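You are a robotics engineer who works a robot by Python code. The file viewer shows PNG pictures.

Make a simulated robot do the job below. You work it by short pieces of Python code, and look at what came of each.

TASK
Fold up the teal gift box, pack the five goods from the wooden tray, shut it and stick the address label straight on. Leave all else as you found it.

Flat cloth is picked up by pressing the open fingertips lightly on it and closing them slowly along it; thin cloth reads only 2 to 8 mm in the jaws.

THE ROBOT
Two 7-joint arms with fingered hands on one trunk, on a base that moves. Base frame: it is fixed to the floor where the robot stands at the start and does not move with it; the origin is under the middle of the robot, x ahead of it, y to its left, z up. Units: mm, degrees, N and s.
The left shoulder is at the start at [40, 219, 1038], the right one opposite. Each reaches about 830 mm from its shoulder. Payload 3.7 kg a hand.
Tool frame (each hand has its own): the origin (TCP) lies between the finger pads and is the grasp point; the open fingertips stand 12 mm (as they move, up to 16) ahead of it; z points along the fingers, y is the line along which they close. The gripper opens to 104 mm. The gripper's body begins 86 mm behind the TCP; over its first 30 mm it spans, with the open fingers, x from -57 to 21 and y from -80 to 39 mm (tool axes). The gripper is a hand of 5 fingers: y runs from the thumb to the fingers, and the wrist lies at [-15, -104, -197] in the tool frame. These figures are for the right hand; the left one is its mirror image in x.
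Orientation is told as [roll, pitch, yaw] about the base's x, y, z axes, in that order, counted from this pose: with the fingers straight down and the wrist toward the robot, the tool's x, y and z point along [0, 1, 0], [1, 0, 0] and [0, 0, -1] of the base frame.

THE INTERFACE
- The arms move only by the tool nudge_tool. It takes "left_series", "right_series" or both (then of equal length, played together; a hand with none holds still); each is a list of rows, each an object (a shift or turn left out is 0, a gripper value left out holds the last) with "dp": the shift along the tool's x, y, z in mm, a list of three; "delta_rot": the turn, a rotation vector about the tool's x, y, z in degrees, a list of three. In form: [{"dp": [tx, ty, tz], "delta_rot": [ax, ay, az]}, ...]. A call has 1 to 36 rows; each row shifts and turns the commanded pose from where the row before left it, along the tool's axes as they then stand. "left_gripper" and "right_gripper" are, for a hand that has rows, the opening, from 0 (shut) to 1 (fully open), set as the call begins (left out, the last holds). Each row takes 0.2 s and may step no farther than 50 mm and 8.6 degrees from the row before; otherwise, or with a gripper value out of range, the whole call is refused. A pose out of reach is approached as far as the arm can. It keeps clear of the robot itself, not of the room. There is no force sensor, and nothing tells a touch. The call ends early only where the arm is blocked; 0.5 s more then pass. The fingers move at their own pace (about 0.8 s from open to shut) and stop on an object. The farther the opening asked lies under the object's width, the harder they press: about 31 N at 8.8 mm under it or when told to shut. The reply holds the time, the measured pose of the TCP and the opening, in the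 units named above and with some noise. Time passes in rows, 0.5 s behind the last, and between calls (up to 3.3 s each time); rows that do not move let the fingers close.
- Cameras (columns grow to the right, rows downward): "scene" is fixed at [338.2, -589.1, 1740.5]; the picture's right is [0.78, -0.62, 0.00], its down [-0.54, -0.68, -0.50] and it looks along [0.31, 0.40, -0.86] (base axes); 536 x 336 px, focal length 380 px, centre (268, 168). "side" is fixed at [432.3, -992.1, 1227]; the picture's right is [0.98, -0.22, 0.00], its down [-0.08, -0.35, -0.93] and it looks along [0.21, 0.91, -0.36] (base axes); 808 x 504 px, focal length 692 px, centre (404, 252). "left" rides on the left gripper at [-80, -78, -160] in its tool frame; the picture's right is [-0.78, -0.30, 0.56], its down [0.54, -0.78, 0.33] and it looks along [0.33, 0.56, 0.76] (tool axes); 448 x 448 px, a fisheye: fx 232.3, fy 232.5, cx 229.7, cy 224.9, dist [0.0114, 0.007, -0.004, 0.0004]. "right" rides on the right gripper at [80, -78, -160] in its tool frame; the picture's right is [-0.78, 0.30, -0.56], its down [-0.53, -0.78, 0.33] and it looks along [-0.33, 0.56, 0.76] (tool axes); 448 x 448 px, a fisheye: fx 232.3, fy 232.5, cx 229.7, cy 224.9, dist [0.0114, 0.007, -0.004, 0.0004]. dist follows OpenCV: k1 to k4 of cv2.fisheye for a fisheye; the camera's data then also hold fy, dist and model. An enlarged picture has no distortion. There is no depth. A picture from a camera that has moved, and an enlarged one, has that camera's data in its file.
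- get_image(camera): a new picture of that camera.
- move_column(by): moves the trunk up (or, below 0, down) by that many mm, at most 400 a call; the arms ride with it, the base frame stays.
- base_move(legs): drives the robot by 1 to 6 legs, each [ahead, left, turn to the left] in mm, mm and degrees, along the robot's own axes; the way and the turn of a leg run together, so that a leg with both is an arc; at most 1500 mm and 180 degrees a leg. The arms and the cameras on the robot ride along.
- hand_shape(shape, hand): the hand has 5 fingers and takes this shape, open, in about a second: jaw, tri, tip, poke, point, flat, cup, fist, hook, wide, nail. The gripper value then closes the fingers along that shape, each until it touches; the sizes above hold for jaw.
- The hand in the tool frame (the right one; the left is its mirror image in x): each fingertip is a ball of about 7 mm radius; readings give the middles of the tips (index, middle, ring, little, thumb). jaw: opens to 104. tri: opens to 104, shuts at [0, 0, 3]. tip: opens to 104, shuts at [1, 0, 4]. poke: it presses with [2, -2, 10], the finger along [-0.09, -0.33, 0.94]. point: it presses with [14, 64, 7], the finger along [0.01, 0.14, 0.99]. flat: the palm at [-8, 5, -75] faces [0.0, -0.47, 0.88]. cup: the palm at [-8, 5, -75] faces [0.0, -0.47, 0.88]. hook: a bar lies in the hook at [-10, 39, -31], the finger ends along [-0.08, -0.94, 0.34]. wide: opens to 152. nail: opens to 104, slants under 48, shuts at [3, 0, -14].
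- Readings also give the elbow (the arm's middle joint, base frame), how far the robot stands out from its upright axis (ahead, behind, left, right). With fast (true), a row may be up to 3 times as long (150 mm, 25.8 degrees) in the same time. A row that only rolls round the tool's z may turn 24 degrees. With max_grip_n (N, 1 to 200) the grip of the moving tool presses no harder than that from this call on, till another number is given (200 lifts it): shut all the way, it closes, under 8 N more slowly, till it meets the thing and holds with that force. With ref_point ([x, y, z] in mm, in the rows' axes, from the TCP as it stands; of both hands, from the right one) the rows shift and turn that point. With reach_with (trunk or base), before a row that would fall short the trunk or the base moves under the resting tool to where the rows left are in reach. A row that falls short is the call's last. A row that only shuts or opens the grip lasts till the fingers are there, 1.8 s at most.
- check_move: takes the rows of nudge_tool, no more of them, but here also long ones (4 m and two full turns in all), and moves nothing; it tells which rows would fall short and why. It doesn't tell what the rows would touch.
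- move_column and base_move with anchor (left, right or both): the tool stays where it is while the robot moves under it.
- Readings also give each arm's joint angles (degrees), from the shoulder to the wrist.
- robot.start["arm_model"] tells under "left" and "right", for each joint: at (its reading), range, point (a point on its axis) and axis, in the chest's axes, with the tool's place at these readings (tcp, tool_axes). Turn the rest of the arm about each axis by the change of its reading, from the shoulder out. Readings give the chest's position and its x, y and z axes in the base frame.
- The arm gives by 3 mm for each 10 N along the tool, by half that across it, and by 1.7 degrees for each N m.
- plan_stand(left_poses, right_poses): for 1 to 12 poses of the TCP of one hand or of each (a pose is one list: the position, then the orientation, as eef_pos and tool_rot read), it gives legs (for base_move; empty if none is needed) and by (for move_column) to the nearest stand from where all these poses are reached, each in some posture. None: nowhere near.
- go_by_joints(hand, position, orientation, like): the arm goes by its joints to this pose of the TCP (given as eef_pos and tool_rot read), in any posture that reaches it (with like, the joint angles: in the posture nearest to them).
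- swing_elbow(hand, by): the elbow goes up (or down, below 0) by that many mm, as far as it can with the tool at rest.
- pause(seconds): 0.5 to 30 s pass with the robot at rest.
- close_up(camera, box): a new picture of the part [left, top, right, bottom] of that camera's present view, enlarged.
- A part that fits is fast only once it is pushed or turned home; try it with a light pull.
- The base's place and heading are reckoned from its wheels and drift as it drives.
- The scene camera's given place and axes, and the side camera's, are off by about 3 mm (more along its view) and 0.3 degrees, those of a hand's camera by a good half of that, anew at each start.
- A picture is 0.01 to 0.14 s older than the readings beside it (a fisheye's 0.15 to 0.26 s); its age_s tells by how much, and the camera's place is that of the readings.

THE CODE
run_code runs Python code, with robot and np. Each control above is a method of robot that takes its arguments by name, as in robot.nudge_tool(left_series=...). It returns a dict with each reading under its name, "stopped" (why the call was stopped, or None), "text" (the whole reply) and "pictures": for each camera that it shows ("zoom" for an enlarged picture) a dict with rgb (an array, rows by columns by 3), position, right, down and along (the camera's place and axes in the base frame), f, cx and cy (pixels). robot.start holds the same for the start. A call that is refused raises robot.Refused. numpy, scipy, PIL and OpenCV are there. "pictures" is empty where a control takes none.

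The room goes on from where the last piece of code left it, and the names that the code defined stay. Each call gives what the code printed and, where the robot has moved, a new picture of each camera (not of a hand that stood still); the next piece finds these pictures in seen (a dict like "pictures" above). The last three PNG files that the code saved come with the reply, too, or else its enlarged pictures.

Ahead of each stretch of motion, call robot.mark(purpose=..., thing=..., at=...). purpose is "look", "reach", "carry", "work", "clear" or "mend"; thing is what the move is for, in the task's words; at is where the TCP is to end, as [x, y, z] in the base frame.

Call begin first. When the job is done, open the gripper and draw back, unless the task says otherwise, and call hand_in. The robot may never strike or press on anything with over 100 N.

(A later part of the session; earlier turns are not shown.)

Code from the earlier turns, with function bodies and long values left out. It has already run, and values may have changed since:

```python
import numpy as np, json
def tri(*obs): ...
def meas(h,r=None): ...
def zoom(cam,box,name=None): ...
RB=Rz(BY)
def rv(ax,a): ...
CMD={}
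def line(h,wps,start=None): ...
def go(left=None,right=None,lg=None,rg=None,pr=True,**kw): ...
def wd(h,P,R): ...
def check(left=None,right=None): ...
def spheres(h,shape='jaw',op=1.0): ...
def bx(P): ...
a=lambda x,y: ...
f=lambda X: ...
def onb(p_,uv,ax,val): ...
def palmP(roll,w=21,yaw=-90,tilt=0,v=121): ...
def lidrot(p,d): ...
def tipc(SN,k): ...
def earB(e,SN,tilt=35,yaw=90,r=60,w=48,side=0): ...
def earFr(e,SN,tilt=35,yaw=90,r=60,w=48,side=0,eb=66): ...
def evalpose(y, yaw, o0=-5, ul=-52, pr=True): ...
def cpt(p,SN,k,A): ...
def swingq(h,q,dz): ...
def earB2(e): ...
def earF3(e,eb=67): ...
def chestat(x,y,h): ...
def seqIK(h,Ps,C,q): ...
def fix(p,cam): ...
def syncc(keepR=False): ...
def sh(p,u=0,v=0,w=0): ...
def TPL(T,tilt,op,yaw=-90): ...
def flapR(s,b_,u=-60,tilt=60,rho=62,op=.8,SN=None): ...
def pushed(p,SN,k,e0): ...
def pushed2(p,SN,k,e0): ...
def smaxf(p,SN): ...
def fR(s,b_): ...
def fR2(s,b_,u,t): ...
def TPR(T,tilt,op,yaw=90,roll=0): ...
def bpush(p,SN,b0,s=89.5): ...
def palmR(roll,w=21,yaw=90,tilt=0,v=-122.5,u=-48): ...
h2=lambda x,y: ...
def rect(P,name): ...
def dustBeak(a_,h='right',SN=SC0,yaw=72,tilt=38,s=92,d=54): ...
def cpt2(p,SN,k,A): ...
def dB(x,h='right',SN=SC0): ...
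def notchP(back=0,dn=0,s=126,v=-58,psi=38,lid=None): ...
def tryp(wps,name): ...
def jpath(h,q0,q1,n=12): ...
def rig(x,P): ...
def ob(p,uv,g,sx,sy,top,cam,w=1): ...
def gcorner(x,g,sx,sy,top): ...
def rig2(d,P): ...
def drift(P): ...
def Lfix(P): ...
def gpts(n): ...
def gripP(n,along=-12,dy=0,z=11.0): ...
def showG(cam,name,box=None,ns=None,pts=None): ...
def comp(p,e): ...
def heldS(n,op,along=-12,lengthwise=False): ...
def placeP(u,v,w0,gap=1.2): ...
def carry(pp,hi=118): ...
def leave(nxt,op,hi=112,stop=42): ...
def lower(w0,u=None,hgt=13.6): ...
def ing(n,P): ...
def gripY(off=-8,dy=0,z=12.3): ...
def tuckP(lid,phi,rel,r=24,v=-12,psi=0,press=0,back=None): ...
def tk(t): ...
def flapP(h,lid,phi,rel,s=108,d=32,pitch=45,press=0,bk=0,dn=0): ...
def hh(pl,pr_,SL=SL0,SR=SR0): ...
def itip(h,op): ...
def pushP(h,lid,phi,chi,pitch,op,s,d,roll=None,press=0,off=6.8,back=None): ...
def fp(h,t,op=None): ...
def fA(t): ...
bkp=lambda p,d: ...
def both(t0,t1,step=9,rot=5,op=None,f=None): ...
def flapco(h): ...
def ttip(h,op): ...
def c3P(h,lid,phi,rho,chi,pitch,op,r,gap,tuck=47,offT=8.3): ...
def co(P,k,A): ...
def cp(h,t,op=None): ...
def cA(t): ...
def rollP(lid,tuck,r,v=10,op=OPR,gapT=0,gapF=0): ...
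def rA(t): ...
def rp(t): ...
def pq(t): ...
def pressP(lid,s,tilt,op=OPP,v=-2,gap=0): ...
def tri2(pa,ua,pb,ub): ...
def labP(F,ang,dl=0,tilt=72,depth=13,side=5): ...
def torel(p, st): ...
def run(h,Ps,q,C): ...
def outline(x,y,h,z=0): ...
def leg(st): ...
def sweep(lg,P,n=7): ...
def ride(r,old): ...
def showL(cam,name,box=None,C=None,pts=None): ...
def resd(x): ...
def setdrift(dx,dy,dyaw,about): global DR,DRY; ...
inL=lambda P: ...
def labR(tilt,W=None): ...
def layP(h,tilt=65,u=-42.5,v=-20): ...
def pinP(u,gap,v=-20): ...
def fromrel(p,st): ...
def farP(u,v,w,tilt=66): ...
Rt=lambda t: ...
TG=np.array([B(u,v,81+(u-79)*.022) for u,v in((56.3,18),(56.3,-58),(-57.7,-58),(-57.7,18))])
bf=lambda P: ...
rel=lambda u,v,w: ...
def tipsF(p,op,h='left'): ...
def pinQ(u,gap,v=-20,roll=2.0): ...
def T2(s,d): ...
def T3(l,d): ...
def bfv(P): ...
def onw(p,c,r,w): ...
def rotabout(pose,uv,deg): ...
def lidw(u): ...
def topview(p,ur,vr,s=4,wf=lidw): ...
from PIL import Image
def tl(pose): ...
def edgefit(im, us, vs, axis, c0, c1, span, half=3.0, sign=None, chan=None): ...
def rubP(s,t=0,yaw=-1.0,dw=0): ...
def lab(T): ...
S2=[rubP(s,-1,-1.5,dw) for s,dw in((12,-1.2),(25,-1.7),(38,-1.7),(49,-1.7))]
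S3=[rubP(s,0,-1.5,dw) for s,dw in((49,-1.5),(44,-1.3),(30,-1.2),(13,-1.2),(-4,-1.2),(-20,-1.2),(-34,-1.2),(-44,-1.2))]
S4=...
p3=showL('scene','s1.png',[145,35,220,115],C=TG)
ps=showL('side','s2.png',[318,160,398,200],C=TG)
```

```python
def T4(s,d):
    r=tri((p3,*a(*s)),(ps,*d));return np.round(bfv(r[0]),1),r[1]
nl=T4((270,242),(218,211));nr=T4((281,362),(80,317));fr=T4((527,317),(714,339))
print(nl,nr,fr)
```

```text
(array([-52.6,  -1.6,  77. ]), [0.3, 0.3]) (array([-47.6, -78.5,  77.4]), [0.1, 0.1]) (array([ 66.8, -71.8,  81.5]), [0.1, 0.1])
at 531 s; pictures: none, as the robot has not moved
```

```python
pc=CMD['left']
S5=[sh(pc,-1,-1,7),sh(pc,-2,-10,8),sh(pc,-2,-12,3),sh(pc,-2,-12,0),sh(pc,-2,-12,0)]
robot.mark(purpose='work',thing='address label',at=[float(x) for x in S5[-1][0]])
go(left=S5)
p3=showL('scene','s1.png',[150,40,225,120],C=TG)
zz=zoom('side',[360,172,400,197],'s3.png')
```

```text
t 532.4 stopped None base [169.8, 501.5, -27.0] chest z 1141.0
left box [ 52.3 -30.5  91.6] w 45.9 q [ 82.   9. -79.  51. -72.  68. 122.] elbow [ 599.  558. 1103.] err [0.5 1.7 5. ] 0.7
   tips [[45.8, -59.5, 87.9], [62.8, -58.8, 89.4], [80.3, -60.4, 92.6], [94.2, -62.2, 106.4], [55.3, 2.0, 88.0]]
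right box [-104.   -21.3  127.4] w 14.1 q [  57.   35. -106.  134.  -53.  -85.   70.] elbow [233.  31. 993.] err [-1.1 -1.6  1.4] 0.3
   tips [[-98.3, -9.3, 134.2], [-92.9, -24.4, 141.0], [-92.9, -38.1, 150.7], [-98.1, -51.8, 163.2], [-105.1, -27.9, 113.5]]
at 532 s; pictures: scene, left, side, s1.png, s3.png
```

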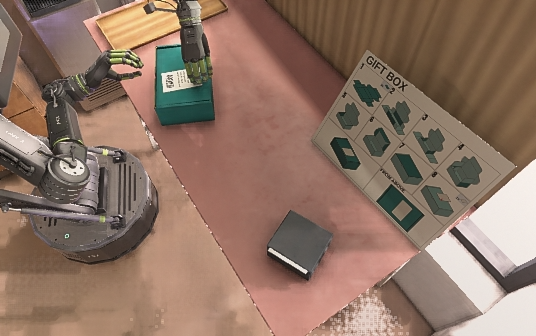

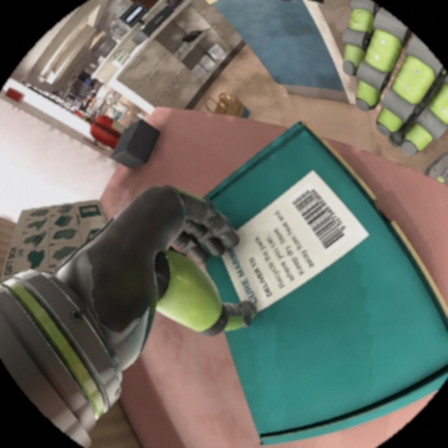

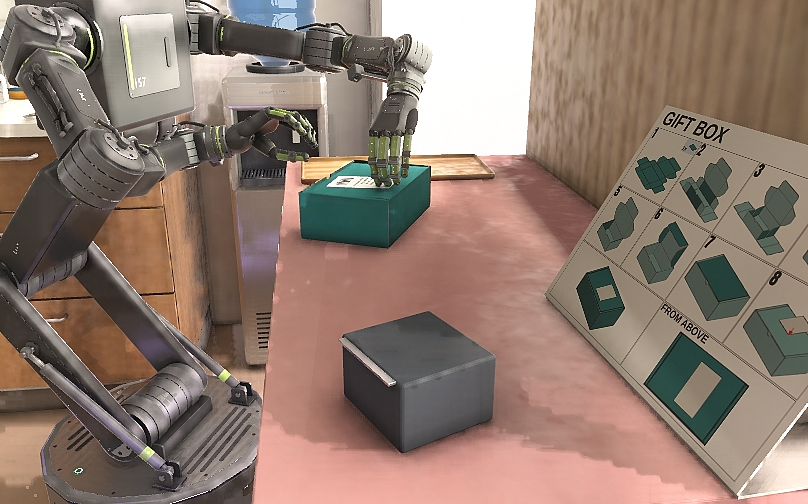

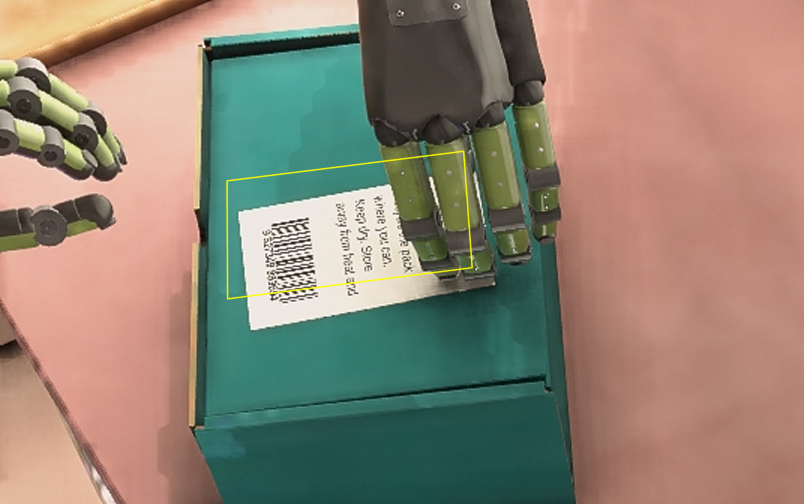

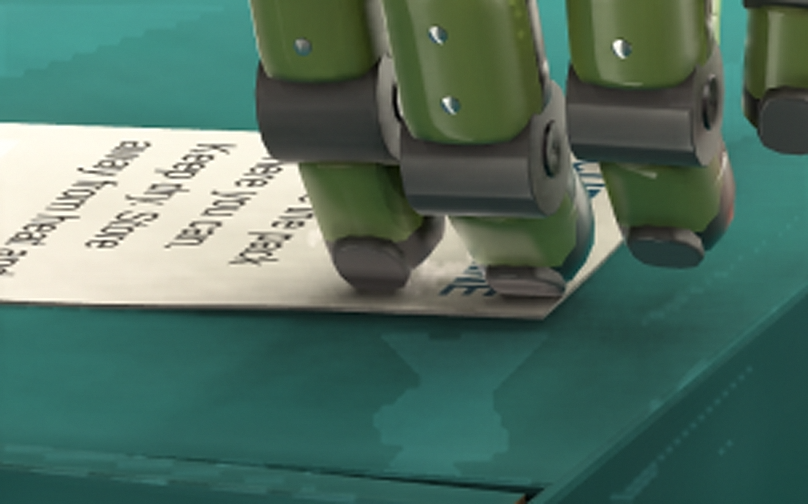

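```python
pc=CMD['left'];pr0=CMD['right']
la=sh(pc,0,2,30);lb=sh(pc,-30,70,115);lc=sh(pc,-55,135,150)
LL=line('left',[(la[0],la[1],16,5),(lb[0],lb[1],38,5),(lc[0],lc[1],28,5)])
rb_=sh(pr0,-8,-150,105)
RR=line('right',[(sh(pr0,-6,-15,14)[0],pr0[1],12,5),(rb_[0],rb_[1],28,5)])
print(len(LL),len(RR))
n=max(len(LL),len(RR))
check(left=LL+[LL[-1]]*(n-len(LL)),right=RR+[RR[-1]]*(n-len(RR)))
print(np.round(lc[0]),np.round(rb_[0]))
print([hh(l,r,spheres('left','jaw',1),spheres('right','jaw',1)) for l,r in zip(LL,RR)])
```

```text
8 8
check 8 rows: right hand would fall short: row 4, 5, 6, 7, 8 (row 4: joint 4 at its end (1 is at the shoulder); short by 5.0 mm and 0.0 degrees; the last pose is in reach with the trunk moved by -250.0 mm; with reach_with the robot looks for a place from which the rows are in reach)
left fingertips at the last pose, as now bent (base frame): [[662.0, 322.0, 1057.0], [677.0, 314.0, 1057.0], [691.0, 306.0, 1062.0], [703.0, 297.0, 1075.0], [700.0, 372.0, 1056.0]]
right fingertips at the last pose, as now bent (base frame): [[469.0, 164.0, 1060.0], [466.0, 149.0, 1068.0], [460.0, 136.0, 1077.0], [448.0, 127.0, 1090.0], [452.0, 151.0, 1040.0]]
[ 682.  345. 1060.] [ 458.  156. 1054.]
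[(69, 'cam', 'm2'), (80, 'cam', 'm2'), (95, 'i0', 'rtip'), (94, 'i0', 'mtip'), (101, 'i1', 'itip'), (121, 'itip', 'itip'), (150, 'm1', 'itip'), (182, 'm1', 'itip')]
at 532 s; pictures: scene, side
```

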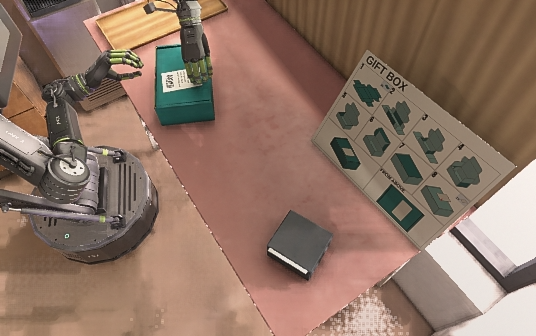

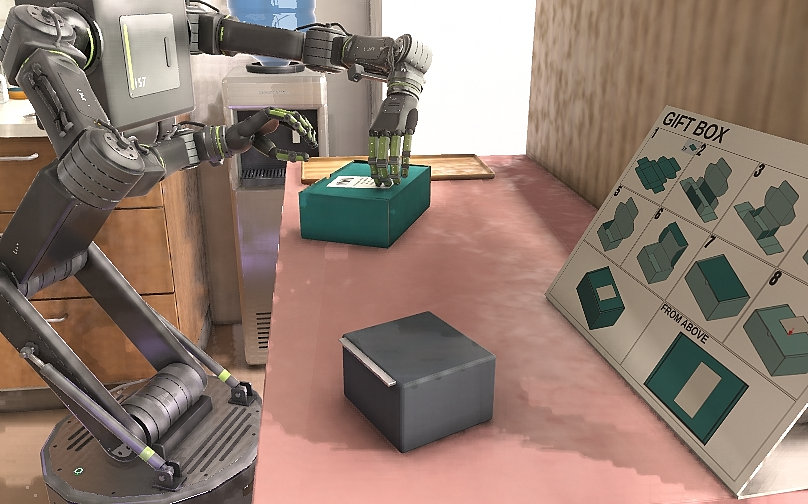

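```python
for du,dv,dw,yaw,ro in[(10,-200,100,20,-15),(20,-230,90,25,-20),(30,-200,120,15,-20),(40,-220,110,0,-20)]:
    e=sh(pr0,du,dv,dw);e=(e[0],rv([0,0,1],-yaw)@e[1]@rv([0,0,1],0))
    m=sh(pr0,0,-20,22);
    RR=line('right',[(m[0],m[1],16,5),(e[0],e[1],36,5)])
    print((du,dv,dw,yaw),len(RR),end=' ');check(right=RR)
```

```text
(10, -200, 100, 20) 8 check 8 rows: right hand would fall short: row 4, 5, 6, 7, 8 (row 4: joint 4 at its end (1 is at the shoulder); short by 5.0 mm and 0.0 degrees; the last pose is in reach with the trunk moved by -250.0 mm; with reach_with the robot looks for a place from which the rows are in reach)
right fingertips at the last pose, as now bent (base frame): [[463.0, 107.0, 1055.0], [455.0, 94.0, 1063.0], [445.0, 84.0, 1072.0], [431.0, 80.0, 1085.0], [443.0, 101.0, 1035.0]]
(20, -230, 90, 25) 9 check 9 rows: right hand would fall short: row 5, 6, 7, 8, 9 (row 5: joint 4 at its end (1 is at the shoulder); short by 11.0 mm and 1.0 degrees; the last pose is in reach with the trunk moved by 50.0 mm; with reach_with the robot looks for a place from which the rows are in reach)
right fingertips at the last pose, as now bent (base frame): [[458.0, 75.0, 1045.0], [449.0, 63.0, 1053.0], [438.0, 54.0, 1062.0], [424.0, 50.0, 1075.0], [437.0, 70.0, 1025.0]]
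(30, -200, 120, 15) 8 check 8 rows: right hand would fall short: row 5, 6, 7, 8 (row 5: joint 4 at its end (1 is at the shoulder); short by 34.0 mm and 2.0 degrees; the last pose is in reach with the trunk moved by -200.0 mm; with reach_with the robot looks for a place from which the rows are in reach)
right fingertips at the last pose, as now bent (base frame): [[480.0, 99.0, 1075.0], [474.0, 85.0, 1083.0], [465.0, 74.0, 1092.0], [451.0, 69.0, 1105.0], [461.0, 90.0, 1056.0]]
(40, -220, 110, 0) 9 check 9 rows: right hand would fall short: row 6 (row 6: joint 4 at its end (1 is at the shoulder); short by 11.0 mm and 0.0 degrees; another posture of the arm reaches the last pose; with reach_with the robot looks for a place from which the rows are in reach)
right fingertips at the last pose, as now bent (base frame): [[478.0, 79.0, 1065.0], [476.0, 65.0, 1073.0], [470.0, 52.0, 1082.0], [458.0, 43.0, 1095.0], [462.0, 67.0, 1045.0]]
at 532 s; pictures: scene, side
```

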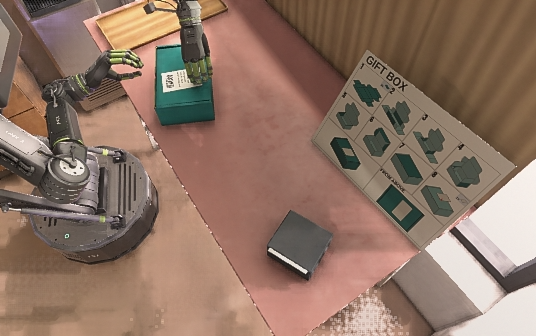

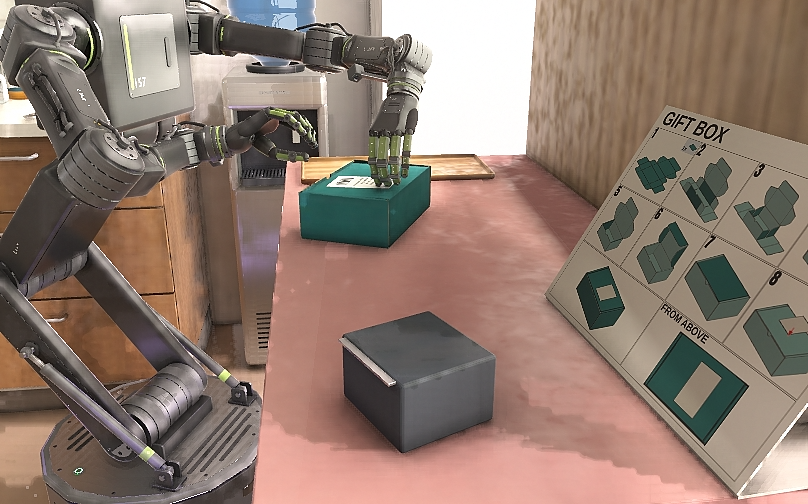

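```python
print(wd('right',*pr0))
vax=RB@np.array([0,1,0.])
best=[]
for du,dv,dw,tl_,yaw in[(10,-130,120,25,10),(20,-150,120,30,15),(10,-120,120,35,0),(25,-170,110,20,20)]:
    e=sh(pr0,du,dv,dw);e=(e[0],rv([0,0,1],yaw)@rv(vax,tl_)@e[1])
    m=sh(pr0,0,-10,20);m=(m[0],rv(vax,tl_*0.25)@m[1])
    RR=line('right',[(m[0],m[1],14,5),(e[0],e[1],30,6)])
    print((du,dv,dw,tl_,yaw),len(RR),[wd('right',*p) for p in RR],end=' ');ok=check(right=RR)
    if ok: best.append(RR)
```

```text
282.0
(10, -130, 120, 25, 10) 8 [266.0, 252.0, 229.0, 212.0, 202.0, 200.0, 206.0, 218.0] check 8 rows: right hand would fall short: row 4, 5, 6, 7, 8 (row 4: joint 4 at its end (1 is at the shoulder); short by 26.0 mm and 4.0 degrees; the last pose is in reach with the trunk moved by -50.0 mm; with reach_with the robot looks for a place from which the rows are in reach)
right fingertips at the last pose, as now bent (base frame): [[495.0, 174.0, 1072.0], [498.0, 158.0, 1077.0], [497.0, 144.0, 1085.0], [493.0, 131.0, 1099.0], [474.0, 161.0, 1058.0]]
(20, -150, 120, 30, 15) 8 [265.0, 250.0, 227.0, 213.0, 209.0, 216.0, 232.0, 255.0] check 8 rows: right hand would fall short: row 3, 4, 5, 6, 7, 8 (row 3: joint 4 at its end (1 is at the shoulder); short by 6.0 mm and 1.0 degrees; another posture of the arm reaches the last pose; with reach_with the robot looks for a place from which the rows are in reach)
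right fingertips at the last pose, as now bent (base frame): [[493.0, 153.0, 1071.0], [498.0, 137.0, 1076.0], [500.0, 122.0, 1083.0], [498.0, 109.0, 1097.0], [473.0, 138.0, 1058.0]]
(10, -120, 120, 35, 0) 7 [264.0, 248.0, 223.0, 206.0, 201.0, 206.0, 222.0] check 7 rows: right hand would fall short: row 3, 4, 5, 6, 7 (row 3: joint 4 at its end (1 is at the shoulder); short by 11.0 mm and 2.0 degrees; the last pose is in reach with the trunk moved by -50.0 mm; with reach_with the robot looks for a place from which the rows are in reach)
right fingertips at the last pose, as now bent (base frame): [[501.0, 181.0, 1070.0], [502.0, 164.0, 1074.0], [500.0, 149.0, 1081.0], [496.0, 136.0, 1095.0], [476.0, 172.0, 1059.0]]
(25, -170, 110, 20, 20) 9 [268.0, 254.0, 235.0, 222.0, 217.0, 219.0, 229.0, 246.0, 267.0] check 9 rows: right hand would fall short: row 4, 5, 6, 7, 8, 9 (row 4: joint 4 at its end (1 is at the shoulder); short by 17.0 mm and 2.0 degrees; another posture of the arm reaches the last pose; with reach_with the robot looks for a place from which the rows are in reach)
right fingertips at the last pose, as now bent (base frame): [[487.0, 134.0, 1062.0], [492.0, 119.0, 1068.0], [494.0, 104.0, 1076.0], [490.0, 91.0, 1091.0], [470.0, 117.0, 1047.0]]
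at 532 s; pictures: scene, side
```

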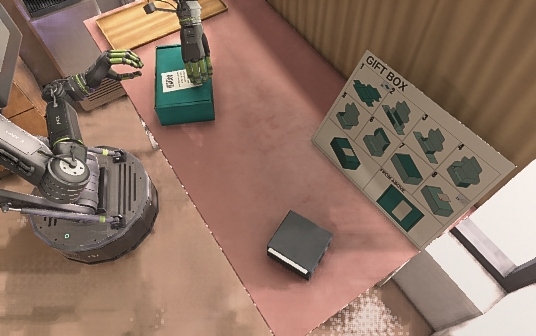

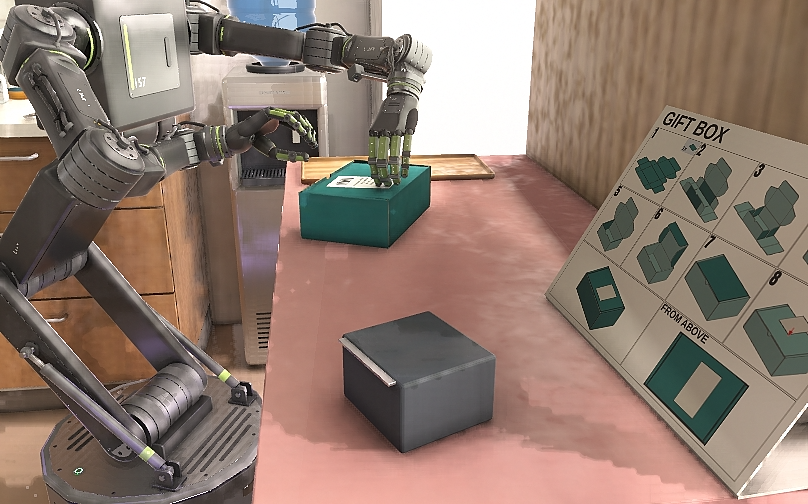

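```python
la=sh(pc,0,2,26);lb=sh(pc,-15,35,125)
LL=line('left',[(la[0],la[1],14,5),(lb[0],lb[1],36,5)])
e=sh(pr0,-2,4,16)
RR=line('right',[(e[0],e[1],4,5)])
n=max(len(LL),len(RR))
if check(left=LL+[LL[-1]]*(n-len(LL)),right=RR+[RR[-1]]*(n-len(RR))):
    robot.mark(purpose='clear',thing='teal gift box',at=[float(x) for x in lb[0]])
    go(left=LL,right=RR,lg=1.0,rg=1.0)
    p3=zoom('scene',[143,35,228,130],'s1.png')
    ps=zoom('side',[290,145,440,255],'s2.png')
```

```text
check 5 rows: ok
t 534.0 stopped None base [169.7, 501.4, -27.0] chest z 1140.6
left box [ 39.4   4.  210.2] w 96.9 q [ 93.  15. -76.  58. -68.  77. 129.] elbow [ 613.  593. 1160.] err [ 2.6  1.2 -1.4] 0.4
   tips [[32.6, -54.8, 208.5], [48.3, -55.5, 208.2], [66.1, -57.6, 213.8], [79.4, -50.7, 230.5], [40.7, 64.4, 207.6]]
right box [-105.2  -18.2  142.9] w 98.0 q [  58.   34. -104.  135.  -51.  -86.   67.] elbow [238.  36. 993.] err [-0.3 -2.5  0.9] 0.3
   tips [[-86.1, 15.4, 184.5], [-79.4, 1.5, 192.7], [-79.1, -13.3, 202.5], [-93.0, -28.7, 214.9], [-123.1, -47.0, 94.3]]
at 535 s; pictures: scene, right, left, side, s1.png, s2.png
```

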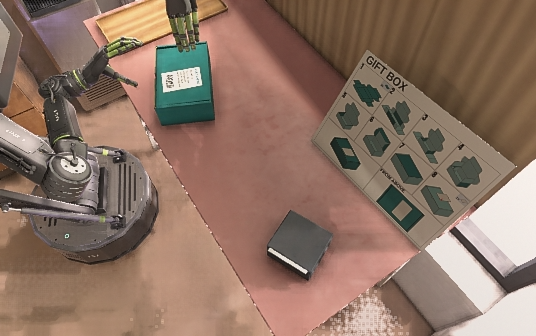

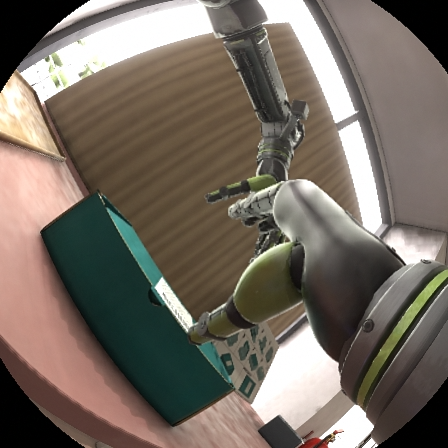

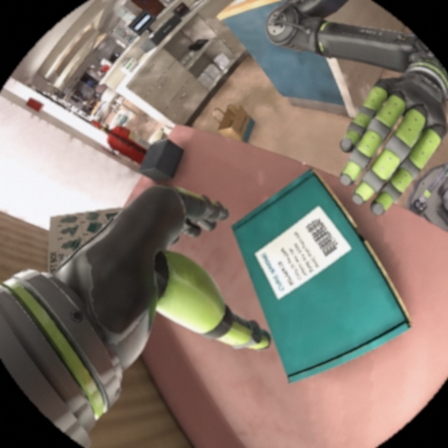

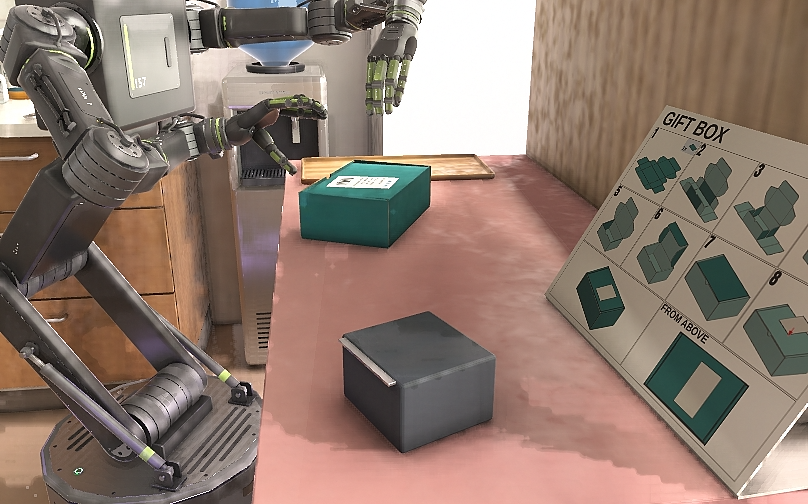

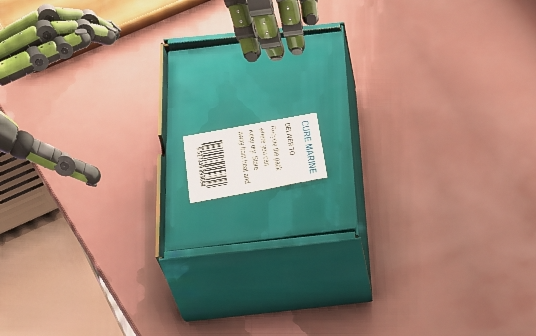

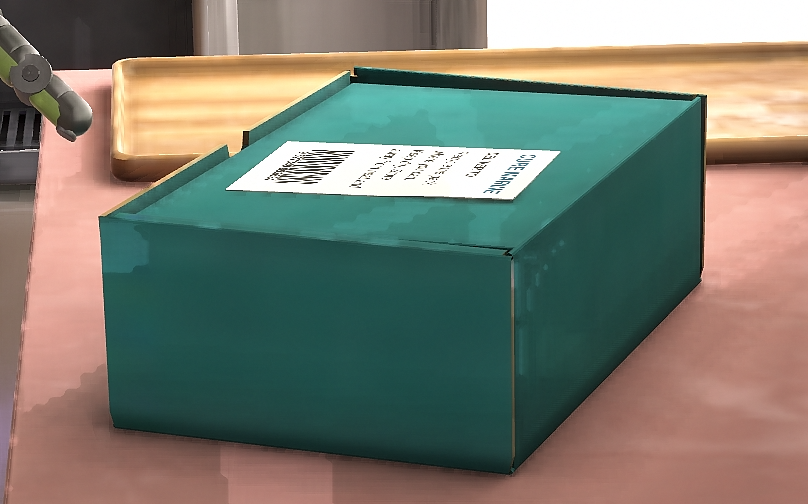

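```python
zl=zoom('left',[215,160,440,385])
im,us,vs=topview(zl,(-90,110),(-150,120),3.5)
Image.fromarray(im).save('s1.png')
print('near',edgefit(im,us,vs,'v',-46.5,-51,(-70,-2),half=5,sign=1))
print('far',edgefit(im,us,vs,'v',67,62.5,(-62,5),half=5,sign=-1))
print('left',edgefit(im,us,vs,'u',3,9,(-45,55),half=5,sign=-1))
print('right',edgefit(im,us,vs,'u',-73,-67,(-40,60),half=5,sign=1))
z=zoom('side',[620,290,790,480],'s2.png')
z=zoom('scene',[300,45,525,255],'s3.png')
```

```text
near (3.48, -49.7, 0.05)
far (3.78, 65.1, 0.08)
left (3.55, 6.6, 0.03)
right (3.19, -70.4, 0.1)
at 539 s; pictures: s1.png, s2.png, s3.png
```

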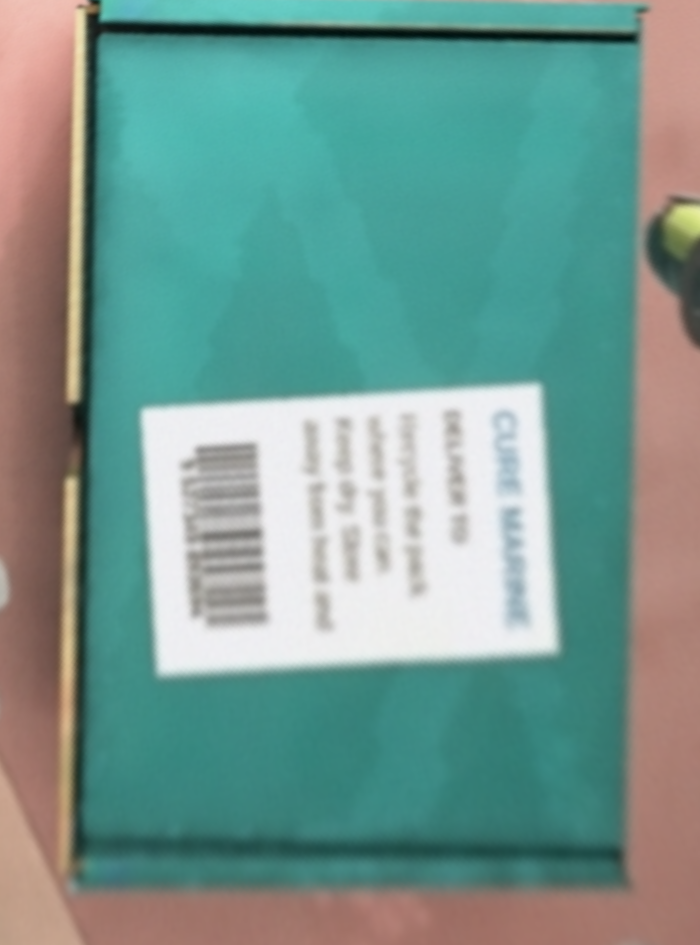

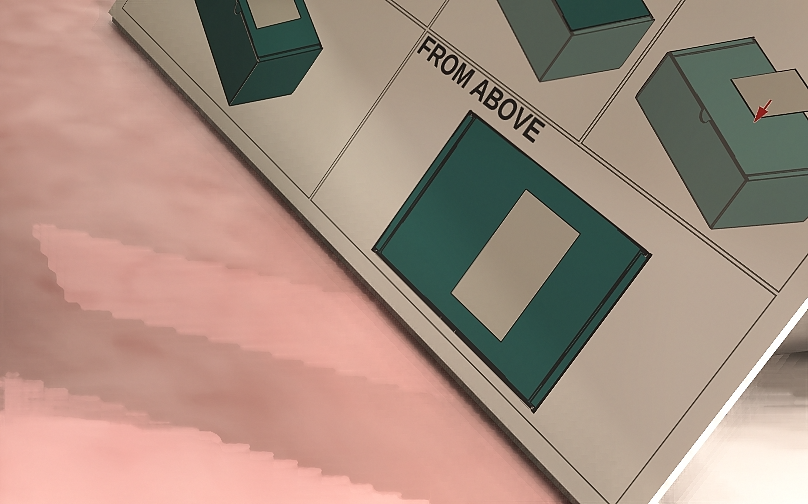

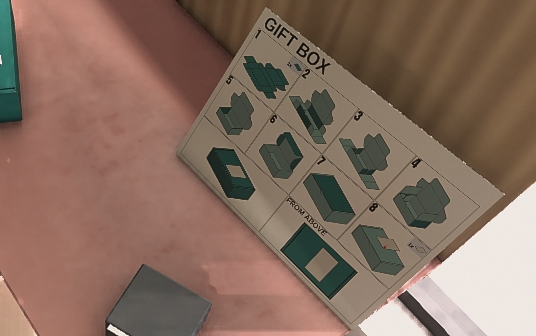

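```python
P=meas('left')[0]+np.array([-160,0,0])
robot.mark(purpose='clear',thing='teal gift box',at=[float(x) for x in P])
r=robot.base_move(legs=[[-143,-73,0]])
print(r['stopped'],r['left_eef_pos'],r['right_eef_pos'],r['left_width'],r['right_width'])
z=zoom('side',[270,130,510,280],'s1.png')
z=zoom('scene',[70,0,260,135],'s2.png')
```

```text
None [508.3, 239.4, 1033.4] [372.5, 290.4, 964.4] 96.9 98.0
at 543 s; pictures: scene, right, left, side, s1.png, s2.png
```

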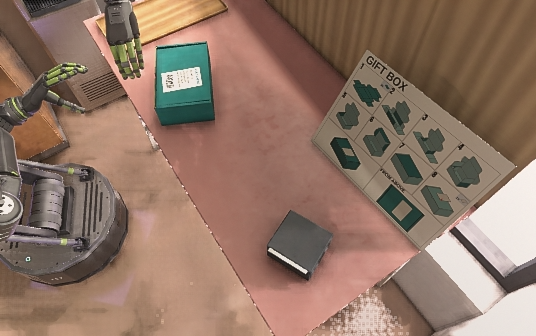

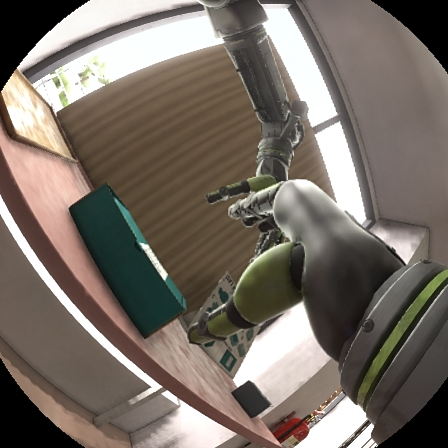

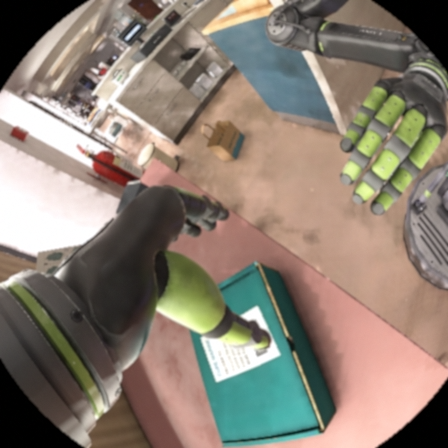

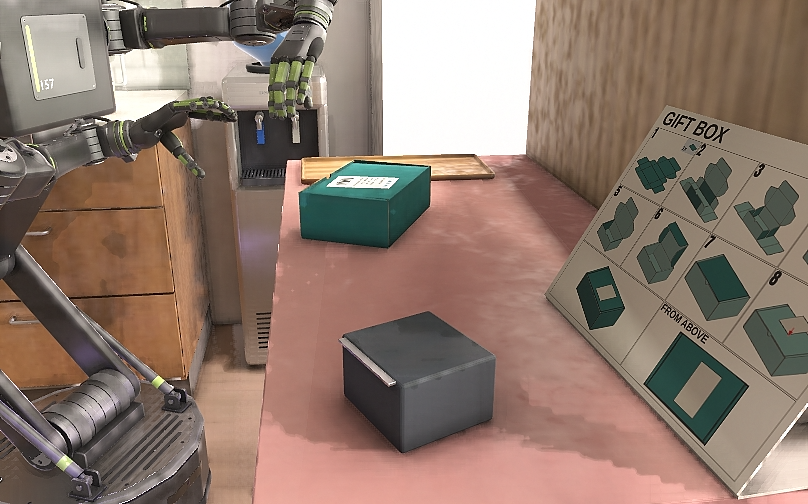

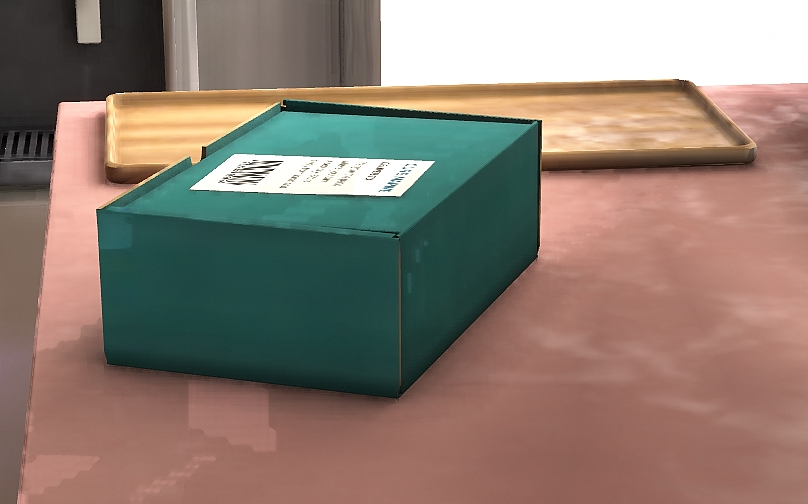

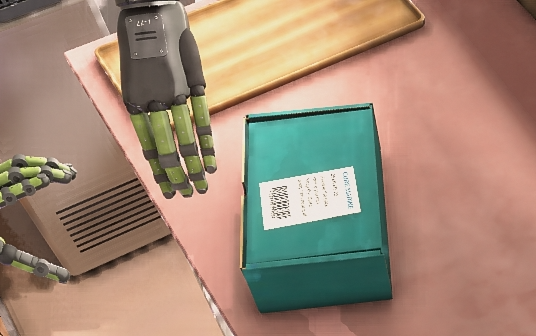

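Request:
hand_in()

```text
Handed in.
```

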